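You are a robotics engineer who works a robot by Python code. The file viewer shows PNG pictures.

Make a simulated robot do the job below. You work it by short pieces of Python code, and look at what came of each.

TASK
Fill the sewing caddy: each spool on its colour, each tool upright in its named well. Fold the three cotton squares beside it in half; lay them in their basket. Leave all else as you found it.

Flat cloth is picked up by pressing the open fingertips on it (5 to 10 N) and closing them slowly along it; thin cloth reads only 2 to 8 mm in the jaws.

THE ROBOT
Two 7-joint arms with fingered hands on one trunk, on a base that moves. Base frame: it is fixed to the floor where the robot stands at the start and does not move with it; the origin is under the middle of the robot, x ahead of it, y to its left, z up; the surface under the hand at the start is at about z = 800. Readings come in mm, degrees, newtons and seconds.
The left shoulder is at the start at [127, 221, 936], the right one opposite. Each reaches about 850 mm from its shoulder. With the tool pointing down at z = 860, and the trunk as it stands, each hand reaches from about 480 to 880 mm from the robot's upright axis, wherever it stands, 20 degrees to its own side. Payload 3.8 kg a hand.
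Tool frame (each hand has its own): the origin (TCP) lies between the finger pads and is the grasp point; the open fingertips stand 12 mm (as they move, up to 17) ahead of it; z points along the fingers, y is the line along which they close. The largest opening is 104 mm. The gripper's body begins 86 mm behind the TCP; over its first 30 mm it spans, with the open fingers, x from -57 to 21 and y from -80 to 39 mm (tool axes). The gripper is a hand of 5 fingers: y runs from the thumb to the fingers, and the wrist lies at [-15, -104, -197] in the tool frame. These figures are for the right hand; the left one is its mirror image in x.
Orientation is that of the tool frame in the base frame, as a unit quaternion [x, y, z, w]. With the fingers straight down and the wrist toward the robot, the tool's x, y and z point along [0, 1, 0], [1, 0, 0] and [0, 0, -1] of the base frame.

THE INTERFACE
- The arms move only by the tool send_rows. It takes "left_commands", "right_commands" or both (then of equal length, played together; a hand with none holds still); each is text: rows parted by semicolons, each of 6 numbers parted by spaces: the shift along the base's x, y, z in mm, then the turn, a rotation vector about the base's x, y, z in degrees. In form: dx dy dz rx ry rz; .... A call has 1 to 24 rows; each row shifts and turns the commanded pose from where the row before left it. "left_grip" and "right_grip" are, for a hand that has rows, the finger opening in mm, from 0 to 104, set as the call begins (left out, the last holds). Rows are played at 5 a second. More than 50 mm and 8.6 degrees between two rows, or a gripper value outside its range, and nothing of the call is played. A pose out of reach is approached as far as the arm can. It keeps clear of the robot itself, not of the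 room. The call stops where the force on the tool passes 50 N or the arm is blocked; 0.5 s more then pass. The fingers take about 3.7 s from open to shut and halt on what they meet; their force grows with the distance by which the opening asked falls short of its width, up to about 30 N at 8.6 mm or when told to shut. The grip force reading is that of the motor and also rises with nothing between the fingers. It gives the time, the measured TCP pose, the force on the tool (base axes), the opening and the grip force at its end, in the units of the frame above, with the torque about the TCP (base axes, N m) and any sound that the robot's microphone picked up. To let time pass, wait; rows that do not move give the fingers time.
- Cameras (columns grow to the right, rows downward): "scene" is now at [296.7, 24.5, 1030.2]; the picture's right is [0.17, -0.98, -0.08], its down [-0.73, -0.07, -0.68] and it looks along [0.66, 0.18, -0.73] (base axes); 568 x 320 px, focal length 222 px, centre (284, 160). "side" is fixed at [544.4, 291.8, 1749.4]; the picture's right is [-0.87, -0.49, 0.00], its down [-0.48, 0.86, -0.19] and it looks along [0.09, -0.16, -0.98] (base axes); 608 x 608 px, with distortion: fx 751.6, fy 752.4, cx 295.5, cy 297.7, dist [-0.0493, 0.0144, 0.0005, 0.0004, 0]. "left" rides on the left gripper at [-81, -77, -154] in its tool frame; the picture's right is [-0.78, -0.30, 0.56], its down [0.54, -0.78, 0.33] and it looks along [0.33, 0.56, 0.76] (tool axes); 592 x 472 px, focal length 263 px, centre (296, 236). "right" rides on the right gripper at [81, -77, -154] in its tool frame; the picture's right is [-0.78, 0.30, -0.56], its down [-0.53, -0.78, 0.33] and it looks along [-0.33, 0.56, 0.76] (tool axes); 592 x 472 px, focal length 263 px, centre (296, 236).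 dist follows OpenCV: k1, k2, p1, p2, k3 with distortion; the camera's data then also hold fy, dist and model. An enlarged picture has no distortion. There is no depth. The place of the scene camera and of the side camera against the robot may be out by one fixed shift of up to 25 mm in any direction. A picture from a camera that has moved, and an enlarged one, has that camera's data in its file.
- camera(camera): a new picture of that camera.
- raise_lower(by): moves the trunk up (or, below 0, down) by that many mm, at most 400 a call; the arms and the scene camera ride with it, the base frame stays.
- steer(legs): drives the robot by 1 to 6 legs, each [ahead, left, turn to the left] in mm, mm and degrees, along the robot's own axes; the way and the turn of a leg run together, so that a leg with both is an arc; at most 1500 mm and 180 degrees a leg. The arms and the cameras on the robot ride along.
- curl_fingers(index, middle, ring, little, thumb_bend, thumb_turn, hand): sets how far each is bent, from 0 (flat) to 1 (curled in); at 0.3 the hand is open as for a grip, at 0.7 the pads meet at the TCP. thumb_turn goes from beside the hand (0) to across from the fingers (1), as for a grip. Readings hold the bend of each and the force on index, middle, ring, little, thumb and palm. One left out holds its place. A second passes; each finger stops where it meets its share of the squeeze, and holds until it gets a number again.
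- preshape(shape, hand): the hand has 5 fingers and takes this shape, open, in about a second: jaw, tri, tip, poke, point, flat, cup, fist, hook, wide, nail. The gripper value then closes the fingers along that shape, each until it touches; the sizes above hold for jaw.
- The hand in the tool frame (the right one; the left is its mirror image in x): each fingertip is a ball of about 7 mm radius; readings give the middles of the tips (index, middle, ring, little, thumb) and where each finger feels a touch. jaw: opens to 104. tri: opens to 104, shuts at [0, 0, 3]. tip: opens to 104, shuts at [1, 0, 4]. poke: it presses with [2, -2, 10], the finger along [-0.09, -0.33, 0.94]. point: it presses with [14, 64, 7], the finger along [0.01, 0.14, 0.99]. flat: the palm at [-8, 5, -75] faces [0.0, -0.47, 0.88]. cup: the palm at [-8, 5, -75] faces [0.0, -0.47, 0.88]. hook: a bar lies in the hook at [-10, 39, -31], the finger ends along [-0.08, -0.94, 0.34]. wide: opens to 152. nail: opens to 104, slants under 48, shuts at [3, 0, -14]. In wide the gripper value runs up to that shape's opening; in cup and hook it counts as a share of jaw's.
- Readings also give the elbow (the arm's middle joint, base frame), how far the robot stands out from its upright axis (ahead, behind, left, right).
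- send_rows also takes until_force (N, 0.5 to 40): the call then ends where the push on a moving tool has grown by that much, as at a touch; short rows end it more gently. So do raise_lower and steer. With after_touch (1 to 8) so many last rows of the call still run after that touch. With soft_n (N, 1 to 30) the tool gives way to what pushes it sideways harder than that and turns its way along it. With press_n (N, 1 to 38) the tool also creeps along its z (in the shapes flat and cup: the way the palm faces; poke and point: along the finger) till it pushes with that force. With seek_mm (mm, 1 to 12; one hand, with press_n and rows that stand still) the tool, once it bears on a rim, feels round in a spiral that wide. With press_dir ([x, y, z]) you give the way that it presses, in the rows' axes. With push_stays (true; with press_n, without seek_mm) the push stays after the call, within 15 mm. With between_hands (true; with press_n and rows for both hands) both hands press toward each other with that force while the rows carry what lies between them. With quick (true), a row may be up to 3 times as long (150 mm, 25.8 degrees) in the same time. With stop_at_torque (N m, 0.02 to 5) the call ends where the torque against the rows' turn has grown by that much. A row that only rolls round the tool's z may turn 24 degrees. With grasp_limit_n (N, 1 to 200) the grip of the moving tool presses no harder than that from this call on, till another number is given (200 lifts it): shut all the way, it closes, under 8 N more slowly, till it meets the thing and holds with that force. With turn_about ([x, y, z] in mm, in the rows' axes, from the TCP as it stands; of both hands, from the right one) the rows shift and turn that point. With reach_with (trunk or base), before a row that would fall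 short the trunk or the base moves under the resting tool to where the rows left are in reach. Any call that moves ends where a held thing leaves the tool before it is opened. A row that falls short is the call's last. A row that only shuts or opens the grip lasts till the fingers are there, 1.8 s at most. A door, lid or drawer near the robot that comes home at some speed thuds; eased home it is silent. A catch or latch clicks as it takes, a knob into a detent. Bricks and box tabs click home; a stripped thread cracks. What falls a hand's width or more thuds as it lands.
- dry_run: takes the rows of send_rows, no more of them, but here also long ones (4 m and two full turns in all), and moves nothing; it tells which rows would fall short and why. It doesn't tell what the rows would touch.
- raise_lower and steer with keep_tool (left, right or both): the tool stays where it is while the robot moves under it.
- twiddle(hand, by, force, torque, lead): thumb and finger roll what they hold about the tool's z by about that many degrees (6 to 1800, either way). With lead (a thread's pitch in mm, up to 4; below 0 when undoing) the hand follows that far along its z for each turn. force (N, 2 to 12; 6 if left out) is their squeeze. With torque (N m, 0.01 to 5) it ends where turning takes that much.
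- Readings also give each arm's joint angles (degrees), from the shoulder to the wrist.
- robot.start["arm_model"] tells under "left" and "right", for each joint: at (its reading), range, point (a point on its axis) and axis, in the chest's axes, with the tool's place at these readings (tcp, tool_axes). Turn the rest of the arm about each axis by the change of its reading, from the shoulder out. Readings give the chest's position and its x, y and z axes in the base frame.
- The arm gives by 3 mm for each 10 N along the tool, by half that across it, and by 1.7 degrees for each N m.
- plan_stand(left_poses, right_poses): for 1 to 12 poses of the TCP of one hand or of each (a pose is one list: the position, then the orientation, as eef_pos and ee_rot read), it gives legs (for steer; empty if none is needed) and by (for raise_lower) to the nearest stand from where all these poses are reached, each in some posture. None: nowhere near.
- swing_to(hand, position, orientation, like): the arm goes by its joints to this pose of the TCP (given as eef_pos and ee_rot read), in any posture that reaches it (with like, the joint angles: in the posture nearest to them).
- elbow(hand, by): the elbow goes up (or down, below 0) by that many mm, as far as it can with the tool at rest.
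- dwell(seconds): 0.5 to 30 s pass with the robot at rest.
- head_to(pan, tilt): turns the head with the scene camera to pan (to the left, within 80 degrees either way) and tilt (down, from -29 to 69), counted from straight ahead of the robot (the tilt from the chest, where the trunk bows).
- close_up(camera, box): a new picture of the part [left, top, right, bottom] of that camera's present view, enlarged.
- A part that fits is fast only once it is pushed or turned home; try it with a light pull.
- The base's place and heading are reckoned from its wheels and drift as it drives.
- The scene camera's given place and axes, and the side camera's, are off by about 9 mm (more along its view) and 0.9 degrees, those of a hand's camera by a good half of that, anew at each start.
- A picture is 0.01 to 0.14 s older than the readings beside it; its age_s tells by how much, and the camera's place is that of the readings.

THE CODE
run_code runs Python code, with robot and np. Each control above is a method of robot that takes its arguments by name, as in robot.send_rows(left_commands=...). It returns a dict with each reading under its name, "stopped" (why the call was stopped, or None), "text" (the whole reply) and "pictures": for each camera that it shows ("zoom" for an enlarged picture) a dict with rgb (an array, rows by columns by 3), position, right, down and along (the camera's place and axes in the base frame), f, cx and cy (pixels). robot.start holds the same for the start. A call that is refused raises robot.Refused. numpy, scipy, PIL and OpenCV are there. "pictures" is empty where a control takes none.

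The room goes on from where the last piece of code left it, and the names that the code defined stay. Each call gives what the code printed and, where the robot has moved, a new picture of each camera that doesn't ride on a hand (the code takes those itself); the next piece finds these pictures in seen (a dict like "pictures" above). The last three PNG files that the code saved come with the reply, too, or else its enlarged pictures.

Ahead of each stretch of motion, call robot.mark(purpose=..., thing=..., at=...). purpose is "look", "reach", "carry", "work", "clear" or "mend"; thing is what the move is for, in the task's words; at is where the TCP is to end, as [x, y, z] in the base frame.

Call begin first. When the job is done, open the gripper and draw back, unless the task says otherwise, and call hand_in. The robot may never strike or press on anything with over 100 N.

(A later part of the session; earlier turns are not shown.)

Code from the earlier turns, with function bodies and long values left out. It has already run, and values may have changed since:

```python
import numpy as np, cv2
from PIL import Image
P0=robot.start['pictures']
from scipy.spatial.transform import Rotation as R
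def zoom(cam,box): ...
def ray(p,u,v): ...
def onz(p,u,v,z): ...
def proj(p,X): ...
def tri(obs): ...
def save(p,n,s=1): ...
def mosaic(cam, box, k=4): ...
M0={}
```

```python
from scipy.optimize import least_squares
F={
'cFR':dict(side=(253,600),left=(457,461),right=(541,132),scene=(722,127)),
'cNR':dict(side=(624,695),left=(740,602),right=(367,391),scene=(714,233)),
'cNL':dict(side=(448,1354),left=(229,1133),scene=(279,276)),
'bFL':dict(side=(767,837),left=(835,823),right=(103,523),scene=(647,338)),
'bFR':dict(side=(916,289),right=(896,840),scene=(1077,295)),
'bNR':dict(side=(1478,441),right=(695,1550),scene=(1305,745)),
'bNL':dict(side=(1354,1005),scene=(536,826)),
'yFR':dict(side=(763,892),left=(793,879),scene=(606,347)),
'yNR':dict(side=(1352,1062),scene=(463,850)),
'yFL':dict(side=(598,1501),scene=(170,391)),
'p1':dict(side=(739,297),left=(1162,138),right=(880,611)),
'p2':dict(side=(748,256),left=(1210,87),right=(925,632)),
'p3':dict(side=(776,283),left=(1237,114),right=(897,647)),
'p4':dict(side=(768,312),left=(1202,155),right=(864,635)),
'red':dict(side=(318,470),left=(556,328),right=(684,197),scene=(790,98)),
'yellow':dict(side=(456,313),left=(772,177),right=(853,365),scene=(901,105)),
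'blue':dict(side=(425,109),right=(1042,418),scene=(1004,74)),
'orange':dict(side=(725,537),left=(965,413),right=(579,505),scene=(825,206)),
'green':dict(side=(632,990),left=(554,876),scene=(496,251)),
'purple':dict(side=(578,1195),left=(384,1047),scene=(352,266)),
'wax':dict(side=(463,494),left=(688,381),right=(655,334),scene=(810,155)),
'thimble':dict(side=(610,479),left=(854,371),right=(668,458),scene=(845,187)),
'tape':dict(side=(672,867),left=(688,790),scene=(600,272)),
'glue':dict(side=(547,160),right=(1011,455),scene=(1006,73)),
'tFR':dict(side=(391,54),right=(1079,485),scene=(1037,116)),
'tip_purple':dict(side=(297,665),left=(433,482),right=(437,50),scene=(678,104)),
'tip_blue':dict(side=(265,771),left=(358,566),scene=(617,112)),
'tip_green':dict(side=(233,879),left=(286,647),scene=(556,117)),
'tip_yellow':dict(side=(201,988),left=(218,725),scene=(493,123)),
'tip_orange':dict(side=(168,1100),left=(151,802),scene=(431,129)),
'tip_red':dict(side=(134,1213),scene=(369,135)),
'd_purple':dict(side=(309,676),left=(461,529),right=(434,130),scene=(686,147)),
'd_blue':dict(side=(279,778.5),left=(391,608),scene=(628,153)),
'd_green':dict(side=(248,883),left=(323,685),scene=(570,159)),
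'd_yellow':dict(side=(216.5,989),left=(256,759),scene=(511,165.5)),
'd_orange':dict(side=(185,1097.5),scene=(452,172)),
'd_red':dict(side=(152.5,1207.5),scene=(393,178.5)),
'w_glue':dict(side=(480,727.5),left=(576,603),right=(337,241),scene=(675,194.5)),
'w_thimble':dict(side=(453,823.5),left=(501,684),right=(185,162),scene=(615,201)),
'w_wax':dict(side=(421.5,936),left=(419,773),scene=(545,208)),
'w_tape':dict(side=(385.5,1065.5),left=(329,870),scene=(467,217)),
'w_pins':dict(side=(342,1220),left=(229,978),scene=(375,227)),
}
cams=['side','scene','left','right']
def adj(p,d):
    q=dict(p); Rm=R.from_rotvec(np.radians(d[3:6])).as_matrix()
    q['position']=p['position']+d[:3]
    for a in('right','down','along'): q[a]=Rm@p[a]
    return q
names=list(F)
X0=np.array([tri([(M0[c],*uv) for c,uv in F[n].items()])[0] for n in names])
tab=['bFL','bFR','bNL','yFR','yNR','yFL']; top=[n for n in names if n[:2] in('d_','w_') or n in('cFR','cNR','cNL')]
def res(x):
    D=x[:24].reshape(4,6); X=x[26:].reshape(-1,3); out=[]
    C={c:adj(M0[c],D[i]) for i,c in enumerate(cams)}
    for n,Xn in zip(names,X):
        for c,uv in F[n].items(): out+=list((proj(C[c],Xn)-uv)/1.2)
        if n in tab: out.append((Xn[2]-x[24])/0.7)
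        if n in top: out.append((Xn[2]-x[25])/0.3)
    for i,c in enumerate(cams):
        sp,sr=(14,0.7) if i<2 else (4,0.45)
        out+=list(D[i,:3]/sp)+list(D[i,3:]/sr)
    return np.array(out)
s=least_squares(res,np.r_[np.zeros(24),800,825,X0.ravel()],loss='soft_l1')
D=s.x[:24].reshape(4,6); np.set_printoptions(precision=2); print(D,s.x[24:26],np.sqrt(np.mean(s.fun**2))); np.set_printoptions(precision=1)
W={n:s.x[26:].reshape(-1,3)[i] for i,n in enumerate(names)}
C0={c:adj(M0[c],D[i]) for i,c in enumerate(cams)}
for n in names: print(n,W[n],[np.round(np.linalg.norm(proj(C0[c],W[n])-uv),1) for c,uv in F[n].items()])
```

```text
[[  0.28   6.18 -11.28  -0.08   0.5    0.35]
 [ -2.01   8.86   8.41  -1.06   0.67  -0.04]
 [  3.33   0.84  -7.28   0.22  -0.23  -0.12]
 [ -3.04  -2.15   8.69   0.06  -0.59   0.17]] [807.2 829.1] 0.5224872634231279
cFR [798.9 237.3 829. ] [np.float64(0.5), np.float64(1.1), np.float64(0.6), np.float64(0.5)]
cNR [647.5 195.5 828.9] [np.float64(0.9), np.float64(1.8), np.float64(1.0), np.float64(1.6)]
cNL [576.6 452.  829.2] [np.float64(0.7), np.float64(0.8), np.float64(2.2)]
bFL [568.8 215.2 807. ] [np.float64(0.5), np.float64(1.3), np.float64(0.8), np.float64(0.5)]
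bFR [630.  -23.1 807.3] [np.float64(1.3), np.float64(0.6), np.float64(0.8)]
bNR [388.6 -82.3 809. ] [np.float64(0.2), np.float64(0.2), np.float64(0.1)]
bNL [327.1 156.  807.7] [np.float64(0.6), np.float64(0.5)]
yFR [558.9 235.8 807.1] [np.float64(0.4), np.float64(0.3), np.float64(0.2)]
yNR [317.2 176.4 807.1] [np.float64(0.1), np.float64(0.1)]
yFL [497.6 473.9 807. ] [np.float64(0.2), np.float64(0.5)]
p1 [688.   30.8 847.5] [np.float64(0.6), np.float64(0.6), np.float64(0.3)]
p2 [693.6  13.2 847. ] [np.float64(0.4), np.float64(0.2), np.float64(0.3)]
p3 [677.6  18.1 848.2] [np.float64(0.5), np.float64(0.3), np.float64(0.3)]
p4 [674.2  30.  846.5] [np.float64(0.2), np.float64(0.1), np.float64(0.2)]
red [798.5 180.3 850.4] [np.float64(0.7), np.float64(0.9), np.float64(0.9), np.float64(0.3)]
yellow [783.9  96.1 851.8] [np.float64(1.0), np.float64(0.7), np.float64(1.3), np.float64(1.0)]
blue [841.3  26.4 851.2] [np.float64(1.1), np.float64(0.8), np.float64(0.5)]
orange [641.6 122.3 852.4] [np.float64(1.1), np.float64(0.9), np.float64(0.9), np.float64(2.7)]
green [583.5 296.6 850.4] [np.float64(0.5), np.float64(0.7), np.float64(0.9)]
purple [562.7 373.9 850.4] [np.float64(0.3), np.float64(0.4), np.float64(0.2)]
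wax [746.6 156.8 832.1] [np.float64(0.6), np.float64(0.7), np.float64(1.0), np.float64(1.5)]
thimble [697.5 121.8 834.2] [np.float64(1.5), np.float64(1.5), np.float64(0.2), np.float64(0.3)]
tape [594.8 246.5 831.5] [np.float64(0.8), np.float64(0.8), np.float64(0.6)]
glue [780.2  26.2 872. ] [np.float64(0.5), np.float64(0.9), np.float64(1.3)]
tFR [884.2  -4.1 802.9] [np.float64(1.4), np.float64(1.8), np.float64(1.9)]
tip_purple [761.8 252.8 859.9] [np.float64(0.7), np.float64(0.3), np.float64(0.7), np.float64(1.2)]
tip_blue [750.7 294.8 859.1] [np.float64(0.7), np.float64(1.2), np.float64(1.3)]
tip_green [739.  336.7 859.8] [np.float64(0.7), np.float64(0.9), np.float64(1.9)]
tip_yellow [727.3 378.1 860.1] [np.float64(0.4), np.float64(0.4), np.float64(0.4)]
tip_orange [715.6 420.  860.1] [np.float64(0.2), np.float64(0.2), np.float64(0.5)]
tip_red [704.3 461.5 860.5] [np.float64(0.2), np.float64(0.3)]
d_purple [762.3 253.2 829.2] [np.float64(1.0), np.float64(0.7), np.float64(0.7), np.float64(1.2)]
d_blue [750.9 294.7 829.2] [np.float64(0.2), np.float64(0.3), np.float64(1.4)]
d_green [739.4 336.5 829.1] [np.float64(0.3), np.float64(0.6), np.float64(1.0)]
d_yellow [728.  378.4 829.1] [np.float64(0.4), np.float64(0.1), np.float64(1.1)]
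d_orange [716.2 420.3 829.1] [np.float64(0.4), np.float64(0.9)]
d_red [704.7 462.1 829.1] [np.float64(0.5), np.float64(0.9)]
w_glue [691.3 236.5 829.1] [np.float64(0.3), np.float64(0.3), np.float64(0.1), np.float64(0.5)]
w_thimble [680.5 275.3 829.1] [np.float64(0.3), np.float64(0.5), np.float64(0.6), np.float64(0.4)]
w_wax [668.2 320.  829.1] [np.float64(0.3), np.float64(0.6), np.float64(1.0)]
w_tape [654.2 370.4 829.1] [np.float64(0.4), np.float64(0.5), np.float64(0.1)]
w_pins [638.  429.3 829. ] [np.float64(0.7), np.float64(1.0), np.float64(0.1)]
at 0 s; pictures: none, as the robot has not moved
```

```python
ZT=807.0; ZC=829.1
def circ(c,r,z=None,n=90):
    t=np.linspace(0,2*np.pi,n); return np.c_[c[0]+r*np.cos(t),c[1]+r*np.sin(t),np.full(n,c[2] if z is None else z)]
def draw(p,curves,pts=(),col=(0,255,255),img=None):
    im=p['rgb'].copy() if img is None else img
    for cv in curves:
        cv2.polylines(im,[np.round(proj(p,cv)*16).astype(np.int32)],False,col,1,cv2.LINE_AA,4)
    for X in pts:
        u,v=proj(p,X); cv2.drawMarker(im,(int(round(u)),int(round(v))),(255,0,255),cv2.MARKER_CROSS,9,1)
    return im
RW=dict(glue=10.3,thimble=14,wax=18.4,tape=23.6,pins=28)
RO=dict(glue=8.3,thimble=11.8,wax=16.4,tape=21.7,pins=25.2)
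W['pins']=np.array([681.5,25.5,832.])
cur=[]
for n in RW:
    cur+=[circ(W['w_'+n],RW[n]),circ(W['w_'+n],RW[n],ZC-12),circ(W[n],RO[n]),circ(W[n],RO[n],ZT)]
SP=['purple','blue','green','yellow','orange','red']
for n in SP: cur+=[circ(W[n],15),circ(W[n],15,ZT),circ(W['d_'+n],19.4),circ(W['d_'+n],3)]
save(draw(C0['left'],cur),'a.png'); save(draw(C0['right'],cur)[:800],'b.png')
print('basket',tri([(C0['side'],52,1295),(C0['scene'],335,140)]),tri([(C0['side'],468,1412),(C0['left'],232,1195)]))
R0=np.array([[0,1,0],[1,0,0],[0,0,-1.]]).T
def Q(yaw,pitch=0,roll=0): # pitch>0: fingers swing away from the robot
    return R.from_euler('z',yaw,degrees=True)*R.from_euler('y',-pitch,degrees=True)*R.from_euler('x',roll,degrees=True)*R.from_matrix(R0)
S=robot.start
def rowto(h,p,q):
    dp=np.array(p)-np.array(S[h+'_eef_pos']); rv=np.degrees((q*R.from_quat(S[h+'_ee_rot']).inv()).as_rotvec())
    return ' '.join('%.2f'%a for a in np.r_[dp,rv])
for n,yaw in [('purple',15),('blue',-30),('red',-30),('pins',-20),('d_purple',15),('d_red',15)]:
    r=robot.dry_run(left_commands=rowto('left',[W[n][0],W[n][1],845],Q(yaw))); print(n,r['text'])
```

```text
basket (array([716.1, 504.2, 851.7]), [0.5700952657291444, 0.5700952657290078]) (array([559.5, 468.4, 814.7]), [0.9730827364601015, 0.9730827364601311])
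purple every row is in reach
left fingertips at the last pose, as now bent (base frame): [[620.0, 383.0, 842.0], [616.0, 400.0, 841.0], [613.0, 416.0, 845.0], [606.0, 430.0, 864.0], [505.0, 359.0, 843.0]]
blue left hand would fall short: row 1 (row 1: the arm is stretched; short by 39.0 mm and 2.0 degrees; no clear posture reaches the last pose from here; it does with the base 100.0 mm ahead and 0.0 to the left; it does with the tool turned by [8.0, -29.0, 0.0] degrees about the base axes; with reach_with the robot looks for a place from which the rows are in reach)
left fingertips at the last pose, as now bent (base frame): [[888.0, -8.0, 842.0], [897.0, 6.0, 841.0], [907.0, 20.0, 845.0], [912.0, 35.0, 864.0], [790.0, 56.0, 843.0]]
red every row is in reach
left fingertips at the last pose, as now bent (base frame): [[845.0, 146.0, 842.0], [855.0, 160.0, 841.0], [864.0, 174.0, 845.0], [869.0, 189.0, 864.0], [747.0, 210.0, 843.0]]
pins every row is in reach
left fingertips at the last pose, as now bent (base frame): [[733.0, 0.0, 842.0], [740.0, 15.0, 841.0], [747.0, 31.0, 845.0], [749.0, 46.0, 864.0], [626.0, 46.0, 843.0]]
d_purple every row is in reach
left fingertips at the last pose, as now bent (base frame): [[819.0, 262.0, 842.0], [816.0, 279.0, 841.0], [813.0, 296.0, 845.0], [806.0, 309.0, 864.0], [705.0, 238.0, 843.0]]
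d_red every row is in reach
left fingertips at the last pose, as now bent (base frame): [[762.0, 471.0, 842.0], [758.0, 488.0, 841.0], [755.0, 504.0, 845.0], [748.0, 518.0, 864.0], [647.0, 447.0, 843.0]]
at 0 s; pictures: scene, side, a.png, b.png
```

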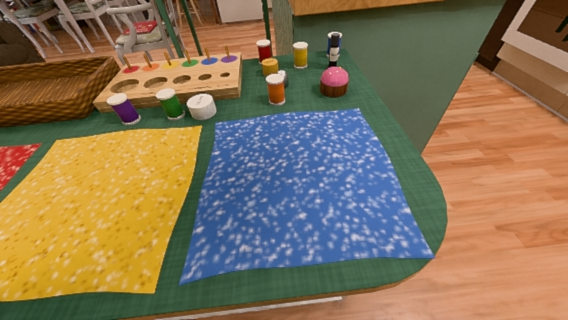

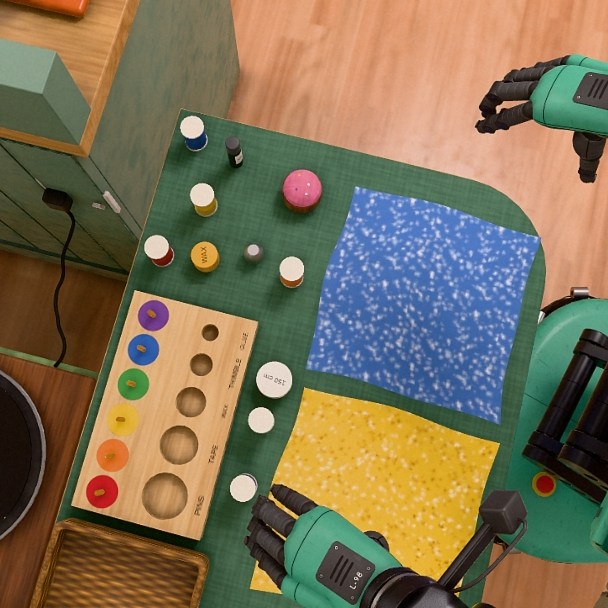

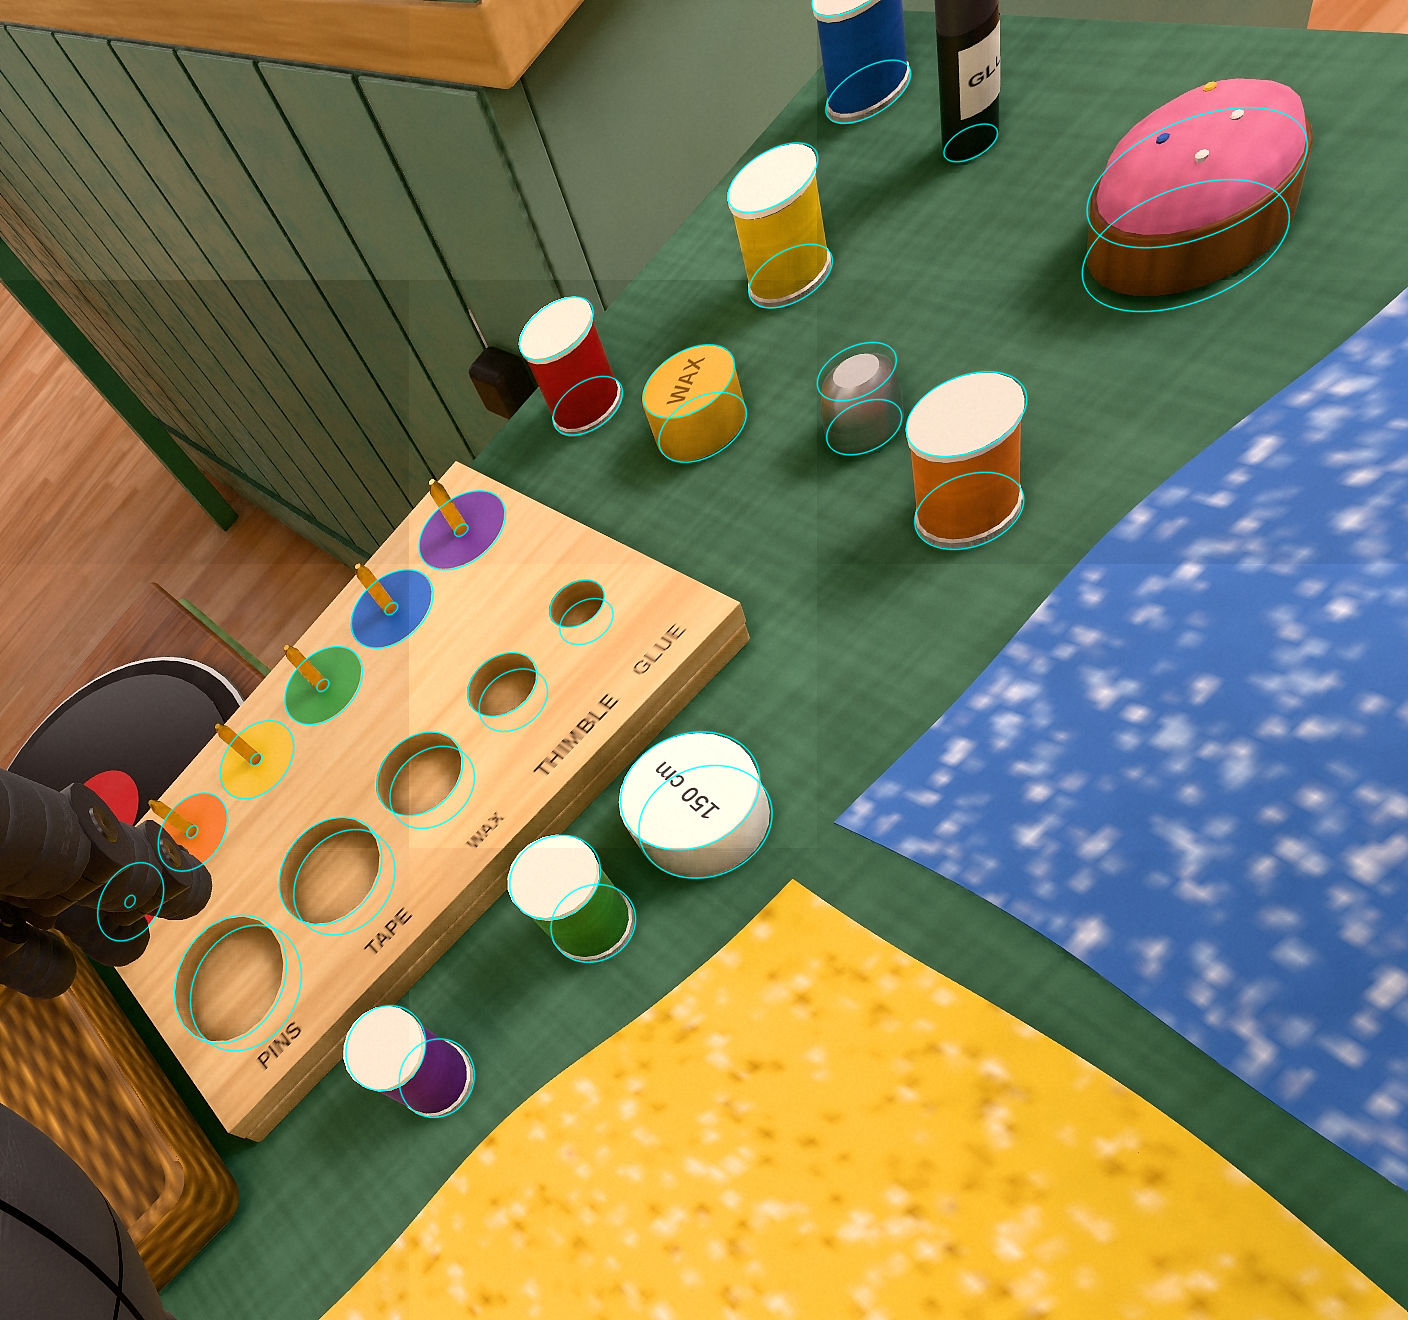

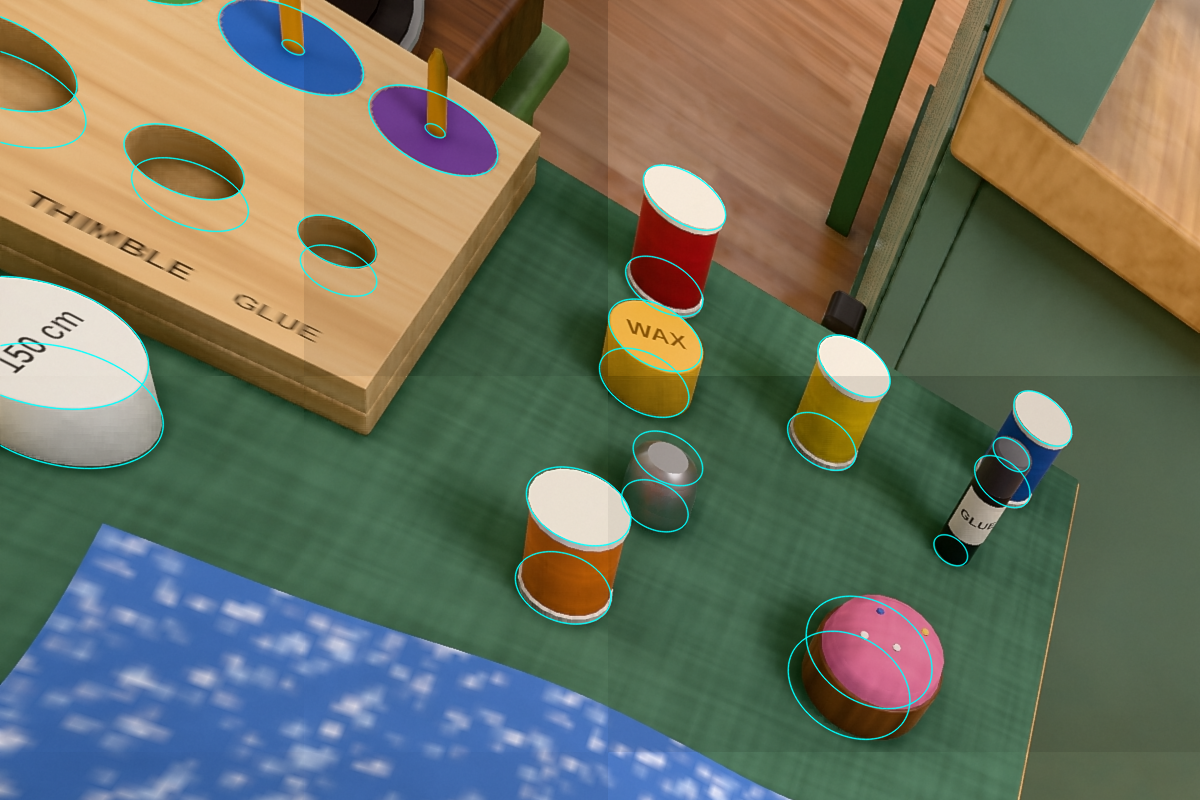

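```python
robot.mark(purpose='look',thing='basket and cotton squares',at=list(S['left_eef_pos']))
S=robot.head_to(pan=45,tilt=18)
M1=mosaic('scene',[0,0,568,320],2.6)
save(M1,'a.png'); print({a:b for a,b in M1.items() if a!='rgb'})
ML=mosaic('left',[100,200,592,472],2.5); save(ML,'b.png')
```

```text
{'position': array([ 270.8,   91.4, 1054.4]), 'right': array([ 0.6, -0.7, -0.3]), 'down': array([-0.6, -0.2, -0.8]), 'along': array([ 0.5,  0.7, -0.6]), 'f': 578.24, 'cx': 738.4, 'cy': 416.0}
at 1 s; pictures: scene, side, a.png, b.png
```

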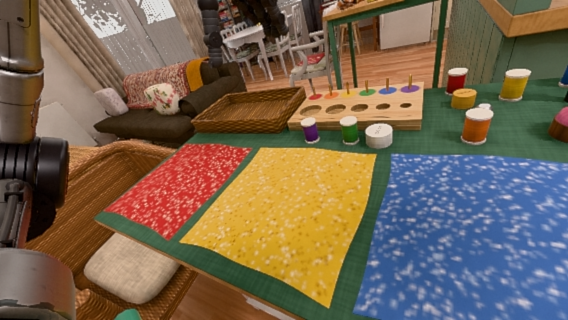

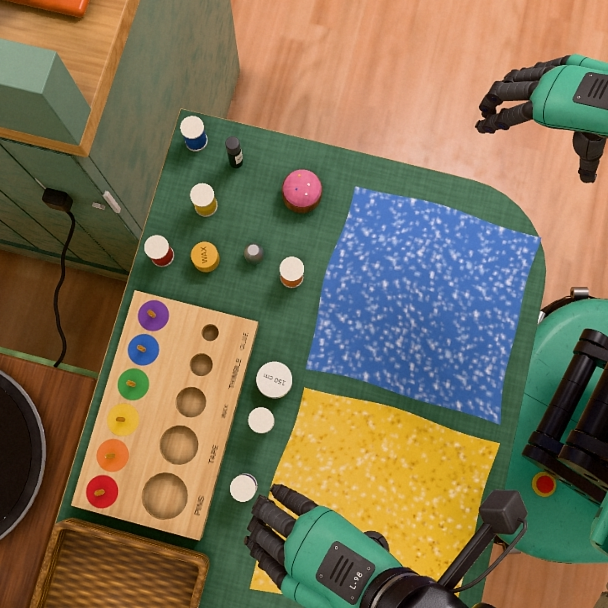

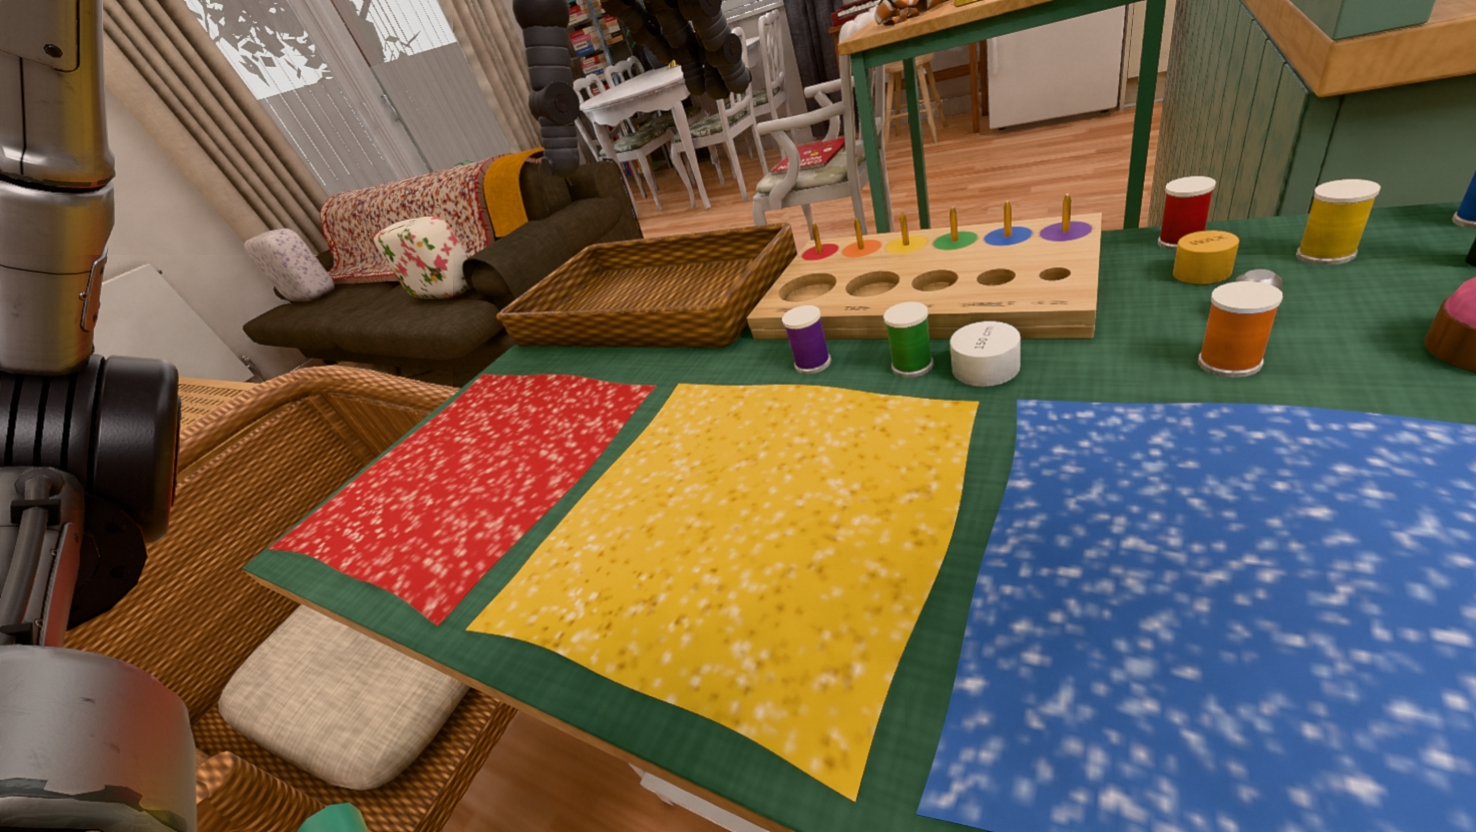

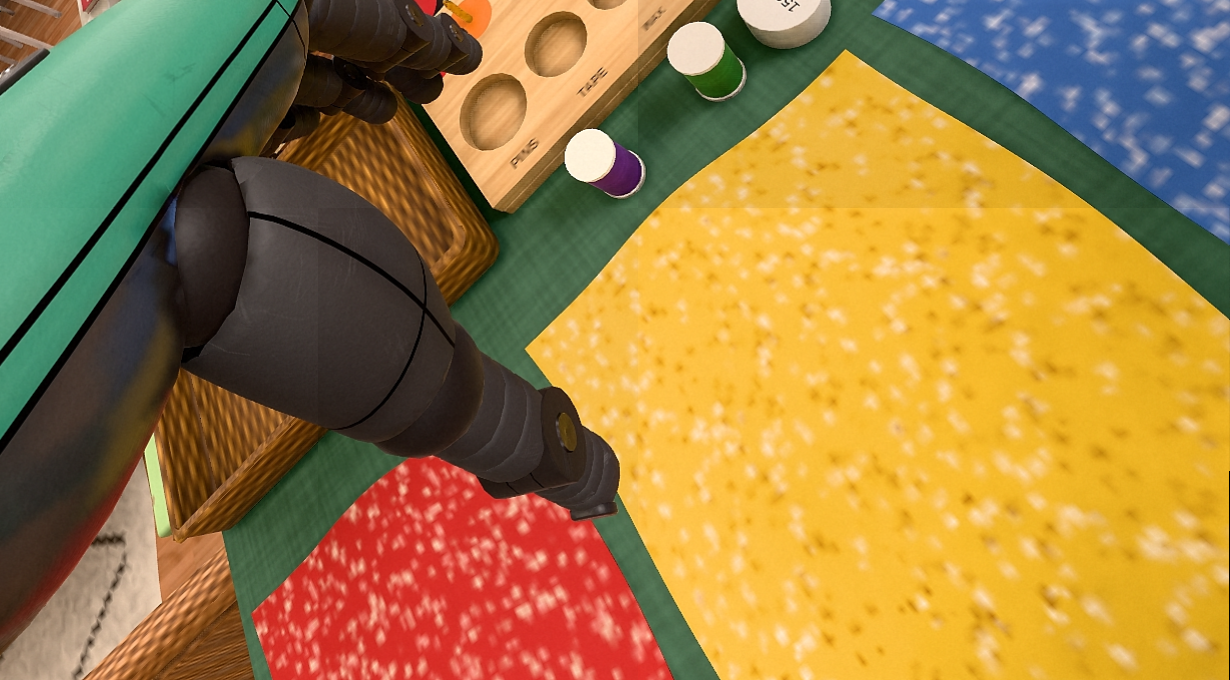

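```python
def pnp(p,obs,sp=15,sr=1.5):
    def f(d):
        q=adj(p,d); return np.r_[np.concatenate([proj(q,W[n] if isinstance(n,str) else n)-uv for n,uv in obs]),d[:3]/sp,d[3:]/sr]
    s=least_squares(f,np.zeros(6),loss='soft_l1'); return adj(p,s.x),s.x,s.fun[:-6].reshape(-1,2)
C1,d,e=pnp(M1,[('cFR',(1102,213)),('bFL',(1017,400)),('bNL',(918,813)),('yFR',(979,402)),('yNR',(856,800)),('yFL',(678,384)),('d_purple',(1066,231)),('d_red',(819,252)),('w_pins',(807,288)),('w_glue',(1054,274)),('red',(1190,185)),('yellow',(1347,189)),('purple',(801,316))])
print(d,e.T)
A=np.radians(15.4); U=np.array([np.cos(A),np.sin(A),0]); V=np.array([-np.sin(A),np.cos(A),0])
def uv_(X): return np.array([X@U,X@V,X[2]])
def xy_(u,v,z): return U*u+V*v+np.array([0,0,z])
for n,px in dict(yNL=(466,630),rNR=(438,626),rNL=(270,549),rFL=(482,375),rFR=(656,386),tNL=(245,568),tN=(790,830),tL=(515,345),kbNR=(728,347),kbNL=(520,343)).items():
    W[n]=onz(C1,*px,ZT); print(n,W[n],uv_(W[n]))
for n in ['bFL','bFR','bNL','bNR','yFR','yFL','yNR','cNL','cNR','cFR','tFR']: print(n,W[n],uv_(W[n]))
CL=adj(ML,D[2])
for n,o in dict(kNL=[(C1,499,315),(CL,176,541)],kFR=[(C1,789,224),(C0['side'],52,1295),(C0['scene'],337,138)],kNR=[(C1,738,316),(C0['side'],470,1405),(C0['scene'],238,265)]).items():
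    X,e=tri(o); print(n,X,uv_(X),e)
X=onz(C1,592,243,853); print('kFL',X,uv_(X))
def pose(p,q): return list(map(float,p))+list(map(float,q.as_quat()))
ps=[pose([*W['blue'][:2],838],Q(-15)),pose([*W['blue'][:2],920],Q(-15)),pose([*W['purple'][:2],838],Q(15)),pose([*W['d_red'][:2],860],Q(15)),pose([*W['d_purple'][:2],860],Q(15))]
print(robot.plan_stand(left_poses=ps))
for yaw in(-20,-5,10):
  for pit in (0,10,20):
    print(yaw,pit,robot.dry_run(left_commands=rowto('left',[*W['blue'][:2],838],Q(yaw,pit)))['text'][:330])
```

```text
[-2.2  5.2  7.  -1.2  0.1 -0.1] [[-0.2  0.5 -0.6 -0.1  0.   0.8 -0.9  1.   0.4  0.6 -0.2 -0.9  0.7]
 [-0.1 -0.8  0.2 -0.8  1.1 -0.3  0.5  0.2 -0.9  0.2  0.4 -0.6 -0. ]]
yNL [255.7 415.  807. ] [356.7 332.2 807. ]
rNR [245.7 436.5 807. ] [352.8 355.6 807. ]
rNL [186.  671.2 807. ] [357.6 597.7 807. ]
rFL [425.1 734.4 807. ] [604.8 595.1 807. ]
rFR [487. 494. 807.] [600.7 346.9 807. ]
tNL [165.7 668.2 807. ] [337.2 600.2 807. ]
tN [294.2 191.5 807. ] [334.5 106.5 807. ]
tL [481.2 755.6 807. ] [664.6 600.7 807. ]
kbNR [558.6 469.  807. ] [663.1 303.9 807. ]
kbNL [486.6 752.4 807. ] [668.9 596.2 807. ]
bFL [568.8 215.2 807. ] [605.5  56.4 807. ]
bFR [630.  -23.1 807.3] [ 601.2 -189.6  807.3]
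bNL [327.1 156.  807.7] [356.8  63.5 807.7]
bNR [388.6 -82.3 809. ] [ 352.7 -182.6  809. ]
yFR [558.9 235.8 807.1] [601.4  78.9 807.1]
yFL [497.6 473.9 807. ] [605.6 324.7 807. ]
yNR [317.2 176.4 807.1] [352.7  85.9 807.1]
cNL [576.6 452.  829.2] [676.  282.7 829.2]
cNR [647.5 195.5 828.9] [676.2  16.5 828.9]
cFR [798.9 237.3 829. ] [833.3  16.6 829. ]
tFR [884.2  -4.1 802.9] [ 851.3 -238.8  802.9]
kNL [479.8 747.6 849.7] [661.1 593.3 849.7] [0.7821735049046021, 0.7821735049045809]
kFR [716.3 503.6 853. ] [824.3 295.3 853. ] [0.8245161620865165, 0.10456032380330356, 0.7841040036816584]
kNR [563.9 456.7 841.6] [664.9 290.6 841.6] [7.242074259300721, 6.770414035446647, 3.9112298795919007]
kFL [650.2 789.1 853. ] [836.4 588.1 853. ]
{'stopped': None, 'text': 'legs: [[150.0, -150.0, 0.0]]\nby: 0.0', 'legs': [[150.0, -150.0, 0.0]], 'by': 0.0, 'pictures': {}}
-20 0 left hand would fall short: row 1 (row 1: the arm is stretched; short by 29.0 mm and 1.0 degrees; no clear posture reaches the last pose from here; it does with the base 100.0 mm ahead and 0.0 to the left; it does with the tool turned by [13.0, -27.0, 0.0] degrees about the base axes; with reach_with the robot looks for a place 
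-20 10 every row is in reach
left fingertips at the last pose, as now bent (base frame): [[893.0, 1.0, 846.0], [900.0, 16.0, 845.0], [906.0, 32.0, 849.0], [905.0, 49.0, 867.0], [787.0, 46.0, 826.0]]
-20 20 every row is in reach
left fingertips at the last pose, as now bent (base frame): [[891.0, 2.0, 855.0], [898.0, 17.0, 855.0], [903.0, 33.0, 859.0], [900.0, 50.0, 876.0], [789.0, 45.0, 816.0]]
-5 0 left hand would fall short: row 1 (row 1: the arm is stretched; short by 25.0 mm and 0.0 degrees; no clear posture reaches the last pose from here; it does with the base 100.0 mm ahead and 0.0 to the left; it does with the tool turned by [-3.0, -30.0, 0.0] degrees about the base axes; with reach_with the robot looks for a place 
-5 10 every row is in reach
left fingertips at the last pose, as now bent (base frame): [[898.0, 15.0, 846.0], [900.0, 32.0, 845.0], [902.0, 49.0, 849.0], [897.0, 64.0, 867.0], [783.0, 31.0, 826.0]]
-5 20 every row is in reach
left fingertips at the last pose, as now bent (base frame): [[896.0, 15.0, 855.0], [898.0, 32.0, 855.0], [899.0, 49.0, 859.0], [892.0, 65.0, 876.0], [786.0, 31.0, 816.0]]
10 0 left hand would fall short: row 1 (row 1: the arm is stretched; short by 31.0 mm and 1.0 degrees; no clear posture reaches the last pose from here; it does with the base 100.0 mm ahead and 0.0 to the left; it does with the tool turned by [5.0, -30.0, 0.0] degrees about the base axes; with reach_with the robot looks for a place f
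10 10 every row is in reach
left fingertips at the last pose, as now bent (base frame): [[899.0, 30.0, 846.0], [897.0, 47.0, 845.0], [894.0, 64.0, 849.0], [885.0, 78.0, 867.0], [784.0, 16.0, 826.0]]
10 20 every row is in reach
left fingertips at the last pose, as now bent (base frame): [[897.0, 30.0, 855.0], [895.0, 47.0, 855.0], [892.0, 64.0, 859.0], [880.0, 77.0, 876.0], [787.0, 17.0, 816.0]]
at 1 s; pictures: scene, side
```

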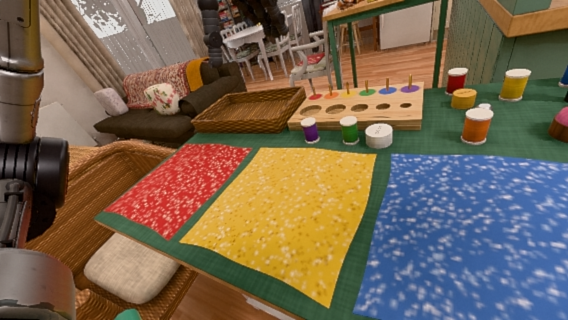

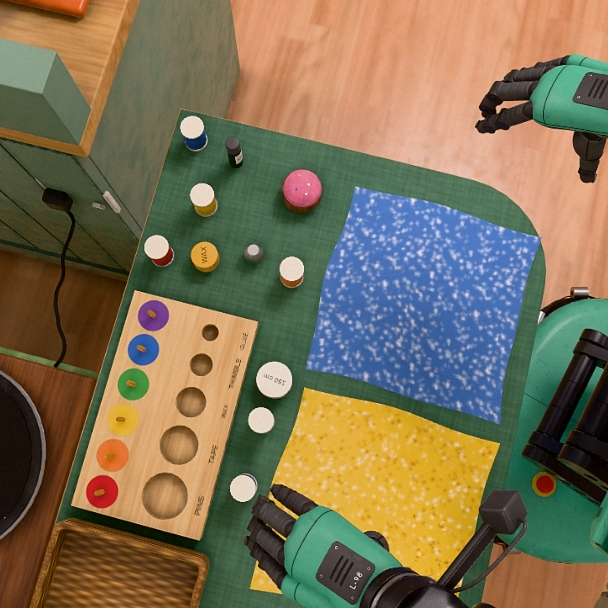

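```python
from scipy.interpolate import PchipInterpolator
def upd(r):
    global S
    S={**S,**{k:v for k,v in r.items() if k!='pictures'}}; return r
def cur(h): return np.array(S[h+'_eef_pos'],float),R.from_quat(S[h+'_ee_rot'])
def dense(h,wps,rad=30):
    # polyline through waypoints (pos, rot) with rounded corners
    p0,q0=cur(h); P=[p0]+[np.array(w[0],float) for w in wps]; Qs=[q0]
    for w in wps: Qs.append(w[1] if w[1] is not None else Qs[-1])
    K=np.array([np.r_[p,np.degrees((q*q0.inv()).as_rotvec())] for p,q in zip(P,Qs)])
    pts=[K[0]]
    for i in range(1,len(K)-1):
        a,b,c=K[i-1],K[i],K[i+1]; la=np.linalg.norm((b-a)[:3]); lc=np.linalg.norm((c-b)[:3])
        fa=min(rad/max(la,1e-6),0.5 if i>1 else 0.6); fc=min(rad/max(lc,1e-6),0.5 if i<len(K)-2 else 0.6)
        s,e=b+(a-b)*fa,b+(c-b)*fc
        for t in np.linspace(0,1,12): pts.append((1-t)**2*s+2*t*(1-t)*b+t*t*e)
    pts.append(K[-1]); return np.array(pts),q0
def arclen(pts):
    d=np.diff(pts,axis=0); return np.r_[0,np.cumsum(np.maximum(np.linalg.norm(d[:,:3],axis=1),np.linalg.norm(d[:,3:],axis=1)*5.6)+1e-9)]
def mkrows(h,wps,step=40,n=None,rad=30,ease=0.6):
    pts,q0=dense(h,wps,rad); s=arclen(pts)
    if n is None: n=max(1,int(np.ceil(s[-1]/step*(1+0.3*ease))))
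    while True:
        t=np.linspace(0,1,n+1); tt=(1-ease)*t+ease*(3*t*t-2*t**3)
        K=np.array([np.interp(tt*s[-1],s,pts[:,j]) for j in range(6)]).T
        qs=R.from_rotvec(np.radians(K[:,3:]))
        rows=np.array([np.r_[K[i+1,:3]-K[i,:3],np.degrees((qs[i+1]*qs[i].inv()).as_rotvec())] for i in range(n)])
        if np.linalg.norm(rows[:,:3],axis=1).max()<49 and np.linalg.norm(rows[:,3:],axis=1).max()<8.4: return rows
        n+=1
def txt(rows): return '; '.join(' '.join('%.2f'%a for a in r) for r in rows)
def rep(h='left'):
    print(h,'t',S['time'],'pos',S[h+'_eef_pos'],'F',S[h+'_contact_force'],'w',S[h+'_grip_width'],'ff',S[h+'_finger forces'],'stop',S['stopped'])
def send(h,rows,grip=None,**kw):
    if grip is not None: kw[h+'_grip']=grip
    r=upd(robot.send_rows(**{h+'_commands':txt(rows)},**kw)); rep(h); return r
def go(h,wps,grip=None,step=40,rad=30,n=None,ease=0.6,**kw):
    return send(h,mkrows(h,wps,step,n,rad,ease),grip,**kw)
def still(h,n,grip=None,**kw): return send(h,np.zeros((n,6)),grip,**kw)
def P3(X,z): return np.array([X[0],X[1],z],float)
tgt=P3(W['purple'],888)
robot.mark(purpose='reach',thing='purple spool',at=list(P3(W['purple'],843)))
r=upd(robot.preshape(shape='tri',hand='left')); print(S['left_fingertips'])
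r=go('left',[(tgt+[0,0,40],Q(13)),(tgt,Q(15.4))],grip=54)
print(r['text'])
H=mosaic('left',[150,60,500,400],4); save(H,'a.png')
```

```text
[[-8.0, 57.8, 2.7], [9.7, 59.1, 3.8], [25.6, -8.0, -50.1], [36.7, -7.8, -55.6], [-0.1, -59.7, 1.8]]
left t 3.8 pos [562.5, 374.5, 887.9] F [0.0, -0.2, 0.6] w 51.7 ff [0.1, 0.0, 0.0, 0.0, 0.1, 0.0] stop None
time: 3.8
left_eef_pos: [562.5, 374.5, 887.9]
left_ee_rot: [0.606, 0.795, -0.001, 0.001]
left_contact_force: [0.0, -0.2, 0.6]
left_wrist_torque: [0.03, 0.04, 0.01]
left_grip_width: 51.7
left_finger_force: 0.0
left_shape: tri
left_bend: [0.5, 0.5, 0.95, 0.96, 0.5, 1.0]
left_finger forces: [0.1, 0.0, 0.0, 0.0, 0.1, 0.0]
left_fingertips: [[-8.9, 33.6, 3.9], [8.6, 32.8, 4.2], [24.8, -6.6, -55.7], [36.3, -8.8, -62.8], [-0.5, -33.0, 3.9]]
left_joint angles: [129.1, 82.4, -79.6, 113.9, 75.2, -86.0, 45.2]
left_elbow: [191.0, 507.1, 957.9]
right_eef_pos: [474.8, -74.1, 1015.5]
right_ee_rot: [0.705, 0.709, -0.004, -0.001]
right_contact_force: [0.1, 0.0, 0.0]
right_wrist_torque: [0.0, 0.0, 0.0]
right_grip_width: 103.6
right_finger_force: 0.0
right_shape: jaw
right_bend: [0.3, 0.3, 0.3, 0.3, 0.3, 0.97]
right_finger forces: [0.0, 0.1, 0.0, 0.0, 0.1, 0.0]
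right_fingertips: [[5.7, 57.9, 2.0], [-11.4, 59.6, 4.8], [-28.7, 59.2, -0.1], [-42.9, 57.3, -19.0], [-0.2, -58.7, 1.1]]
right_joint angles: [154.3, 40.7, -80.4, 113.0, -83.2, 99.7, -107.3]
right_elbow: [309.0, -389.1, 1093.8]
left joints allow a turn about the tool's z of: [130.0, -120.0]
trunk travel left (down, up): [-50.0, 407.0]
robot x, y, heading: [-1.1, -2.9, 0.0]
stands out: [620.0, 320.0, 570.0, 460.0]
chest position: [90.7, 0.2, 952.9]
chest axes: [[0.9096, -0.0001, -0.4155], [0.0, 1.0, -0.0002], [0.4155, 0.0001, 0.9096]]
head pan, tilt: [44.9, 18.0]
at 4 s; pictures: scene, side, a.png
```

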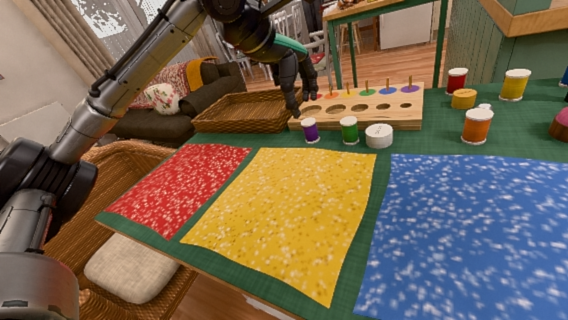

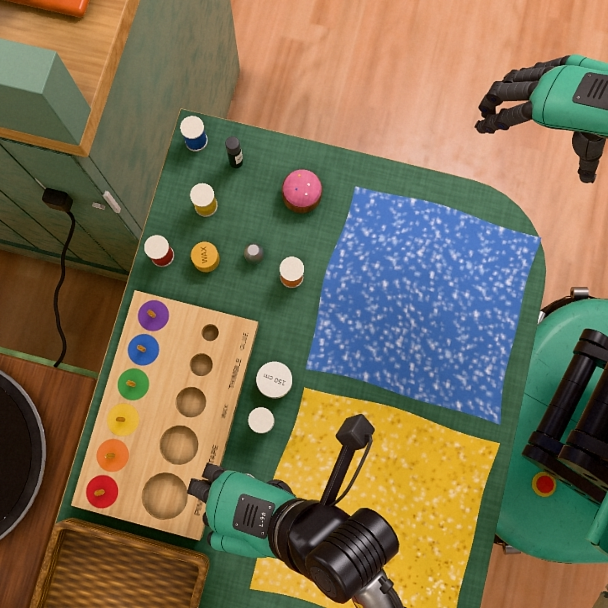

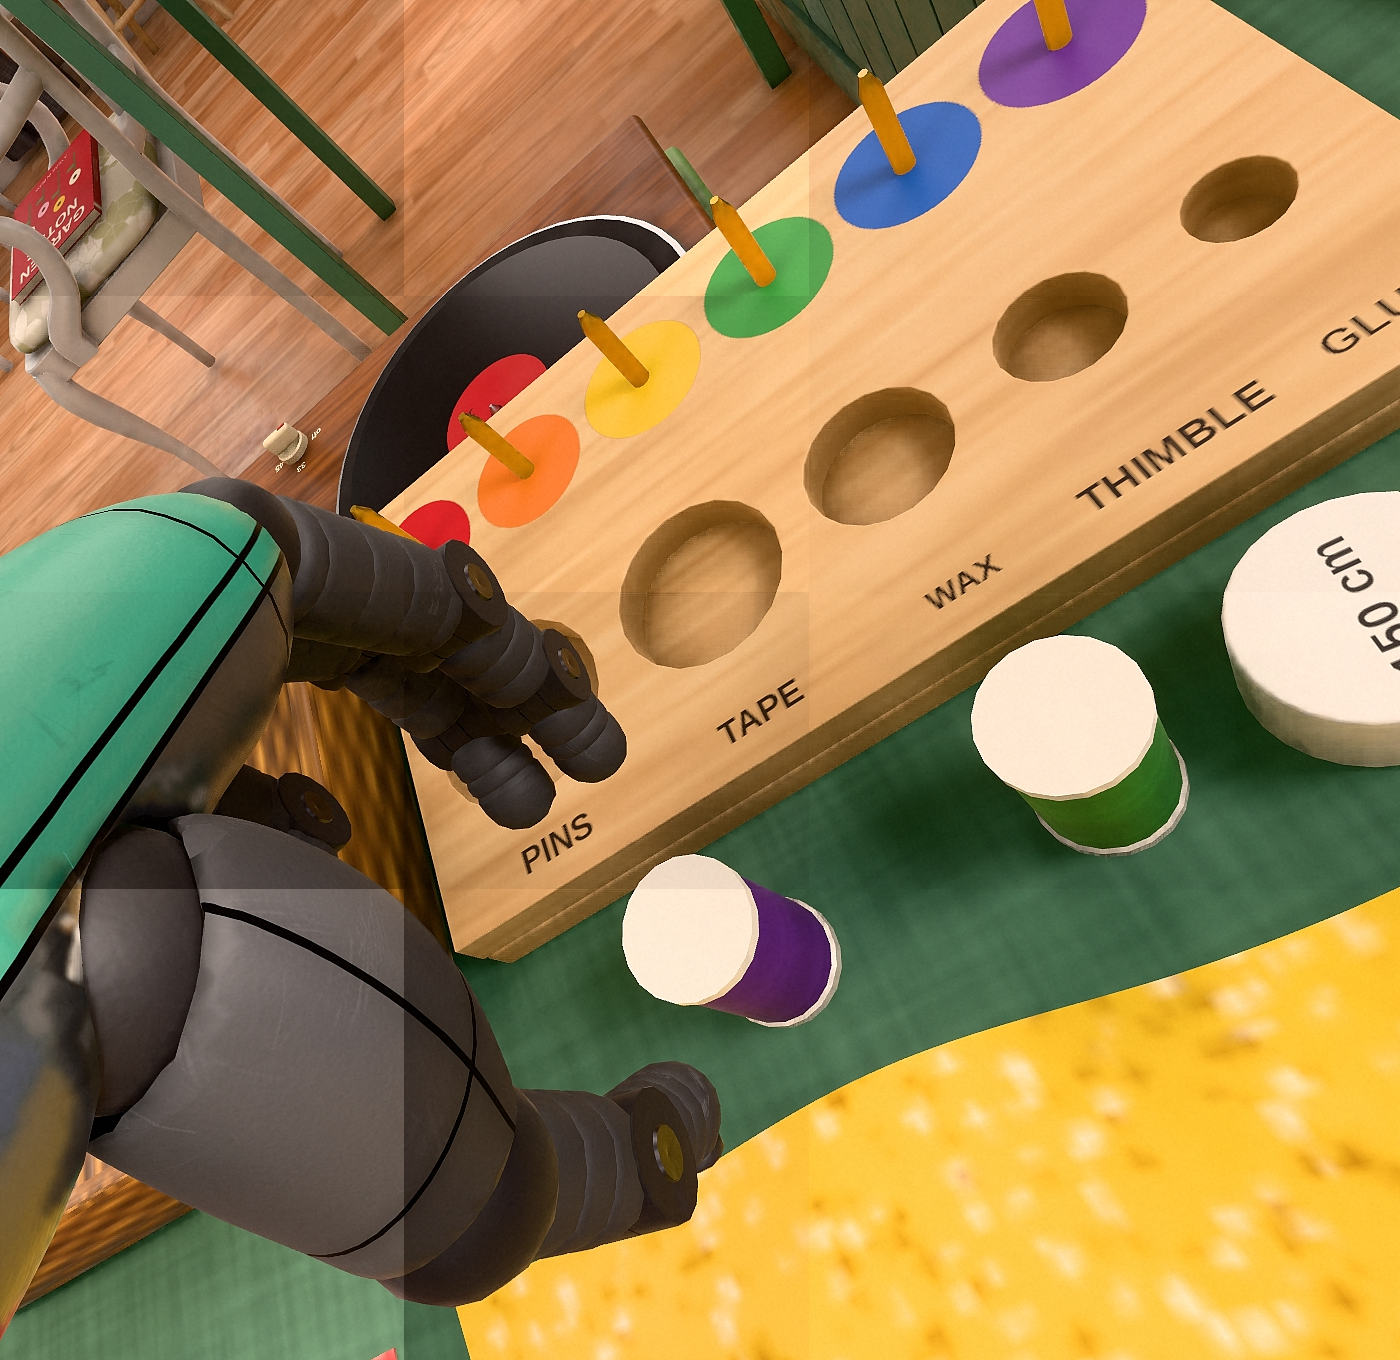

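```python
from scipy.ndimage import map_coordinates
def is_wood(c): return (c[...,0]>130)&(c[...,0]>c[...,1]*1.1)&(c[...,1]>c[...,2]*1.15)&(c[...,1]>c[...,0]*0.6)
def is_white(c): return (c.min(-1)>150)&(c.max(-1)-c.min(-1)<60)
def is_dark(c): return (c.max(-1)<115)&(c.max(-1)-c.min(-1)<30)
def prep(p):
    if 'sm' not in p: p['sm']=cv2.GaussianBlur(p['rgb'],(0,0),0.9).astype(np.float32)
    return p['sm']
def edges(p,pts,kind,w):
    # pts: closed 3D curve; returns indices, image normals, found edge points
    im=prep(p); uv=proj(p,pts); t=np.roll(uv,-1,0)-np.roll(uv,1,0); nrm=np.c_[t[:,1],-t[:,0]]; nrm/=np.linalg.norm(nrm,axis=1)[:,None]
    if np.mean(np.sum(nrm*(uv-uv.mean(0)),1))<0: nrm=-nrm
    s=np.arange(-w-5,w+5.01,0.5); g=uv[:,None,:]+nrm[:,None,:]*s[None,:,None]
    ok=(g[...,0].min(1)>1)&(g[...,1].min(1)>1)&(g[...,0].max(1)<im.shape[1]-2)&(g[...,1].max(1)<im.shape[0]-2)
    c=np.stack([map_coordinates(im[...,k],[g[...,1]-0.5,g[...,0]-0.5],order=1,mode='nearest') for k in range(3)],-1)
    gr=np.linalg.norm(c[:,11:-9]-c[:,9:-11],axis=-1); ci=c[:,2:-18]; co=c[:,18:-2]; ss=s[10:-10]
    if kind=='disc': m=is_wood(co)&~is_dark(ci)&~is_white(ci)
    elif kind=='well': m=is_wood(co)&~is_dark(ci)&~is_white(ci)&(ci[...,0]<co[...,0])&(ci[...,0]>ci[...,1])&(ci[...,1]>ci[...,2])
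    elif kind=='white': m=is_white(ci)&(ci.sum(-1)>co.sum(-1)+25)
    elif kind=='wax': m=(ci[...,0]>170)&(ci[...,2]<ci[...,0]*0.55)&(ci.sum(-1)>co.sum(-1))
    else: m=np.ones_like(gr,bool)
    sc=gr*m*np.exp(-0.5*(ss/w)**2); j=sc.argmax(1); i=np.arange(len(pts)); ok&=sc[i,j]>5
    return np.where(ok)[0],nrm[ok],(uv+nrm*ss[j][:,None])[ok]
def circn(c,r,n=60): return circ(c,r,None,n+1)[:-1]
RD=19.2; RS=14.7
def caddy_model(): return [(circn(W['d_'+n],RD),'disc') for n in SP if n not in placed]+[(circn(W['w_'+n],RW[n]),'well') for n in RW if n not in placed]
placed=set()
def table_model(skip=()): return [(circn(W[n],RS),'white') for n in SP if n not in placed and n not in skip]
def fitcam(p,model,d0=np.zeros(6),ws=(30,18,10,6,4),sp=6,sr=1.0):
    prep(p); d=np.array(d0,float)
    for w in ws:
        q=adj(p,d); X=[];N=[];E=[]
        for pts,kind in model:
            if ((pts-q['position'])@q['along']).min()<30: continue
            i,n_,e=edges(q,pts,kind,w); X.append(pts[i]);N.append(n_);E.append(e)
        X=np.vstack(X);N=np.vstack(N);E=np.vstack(E)
        f=lambda x: np.r_[np.sum((proj(adj(p,x),X)-E)*N,1),(x[:3]-d0[:3])/sp*2,(x[3:]-d0[3:])/sr*2]
        s=least_squares(f,d,loss='cauchy',f_scale=max(1,w/5)); d=s.x
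    e=np.abs(s.fun[:-6]); print('fitcam d',np.round(d,2).tolist(),'n',len(e),'inl',int((e<1.5).sum()),'med',round(float(np.median(e)),2))
    return adj(p,d),d
def fitcirc(p,c0,r,kind,free=(0,1),ws=(25,14,8,4)):
    c=np.array(c0,float); fr=list(free)
    for w in ws:
        pts=circn(c,r); i,N,E=edges(p,pts,kind,w); off=pts[i]-c
        def f(x):
            cc=c.copy(); cc[fr]=x; return np.sum((proj(p,cc+off)-E)*N,1)
        s=least_squares(f,c[fr],loss='cauchy',f_scale=max(1,w/5)); c[fr]=s.x
    e=np.abs(s.fun); print('fitcirc',c,'n',len(e),'inl',int((e<1.5).sum()),'med',round(float(np.median(e)),2)); return c
def tips(h='left',dp=np.zeros(3)):
    p,q=cur(h); return p+dp+q.apply(np.array(S[h+'_fingertips']))
def ball(p,X,r=7):
    d=X-p['position']; d/=np.linalg.norm(d); a=np.cross(d,[0,0,1.]); a/=np.linalg.norm(a); b=np.cross(d,a); t=np.linspace(0,2*np.pi,40)
    return X+r*(np.outer(np.cos(t),a)+np.outer(np.sin(t),b))
Hc,dH=fitcam(H,caddy_model()+table_model(),np.array([2,1,-6,0,0,0.]))
for n in ['purple','green']: fitcirc(Hc,W[n],RS,'white'); print(W[n])
im=draw(Hc,[m[0] for m in caddy_model()+table_model()])
im=draw(H,[ball(H,t) for t in tips()[[0,1,4]]],col=(255,0,0),img=im); save(im,'a.png')
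Z=mosaic('scene',[260,40,440,160],6)
Zc,dZ=fitcam(Z,caddy_model()+table_model(),np.array([-2.2,5.2,7,-1.2,0.1,-0.1]),ws=(10,6,4),sp=3,sr=0.5)
im=draw(Zc,[m[0] for m in caddy_model()+table_model()]); im=draw(Zc,[ball(Zc,t) for t in tips()[[0,1,4]]],col=(255,0,0),img=im); save(im,'b.png')
```

```text
fitcam d [-0.91, 0.84, -7.11, 0.54, -0.48, -0.02] n 682 inl 578 med 0.51
fitcirc [562.6 374.  850.4] n 60 inl 49 med 0.26
[562.7 373.9 850.4]
fitcirc [583.8 296.5 850.4] n 60 inl 51 med 0.27
[583.5 296.6 850.4]
fitcam d [-1.38, 4.5, 4.57, -1.08, -0.11, -0.01] n 735 inl 680 med 0.49
at 4 s; pictures: a.png, b.png
```

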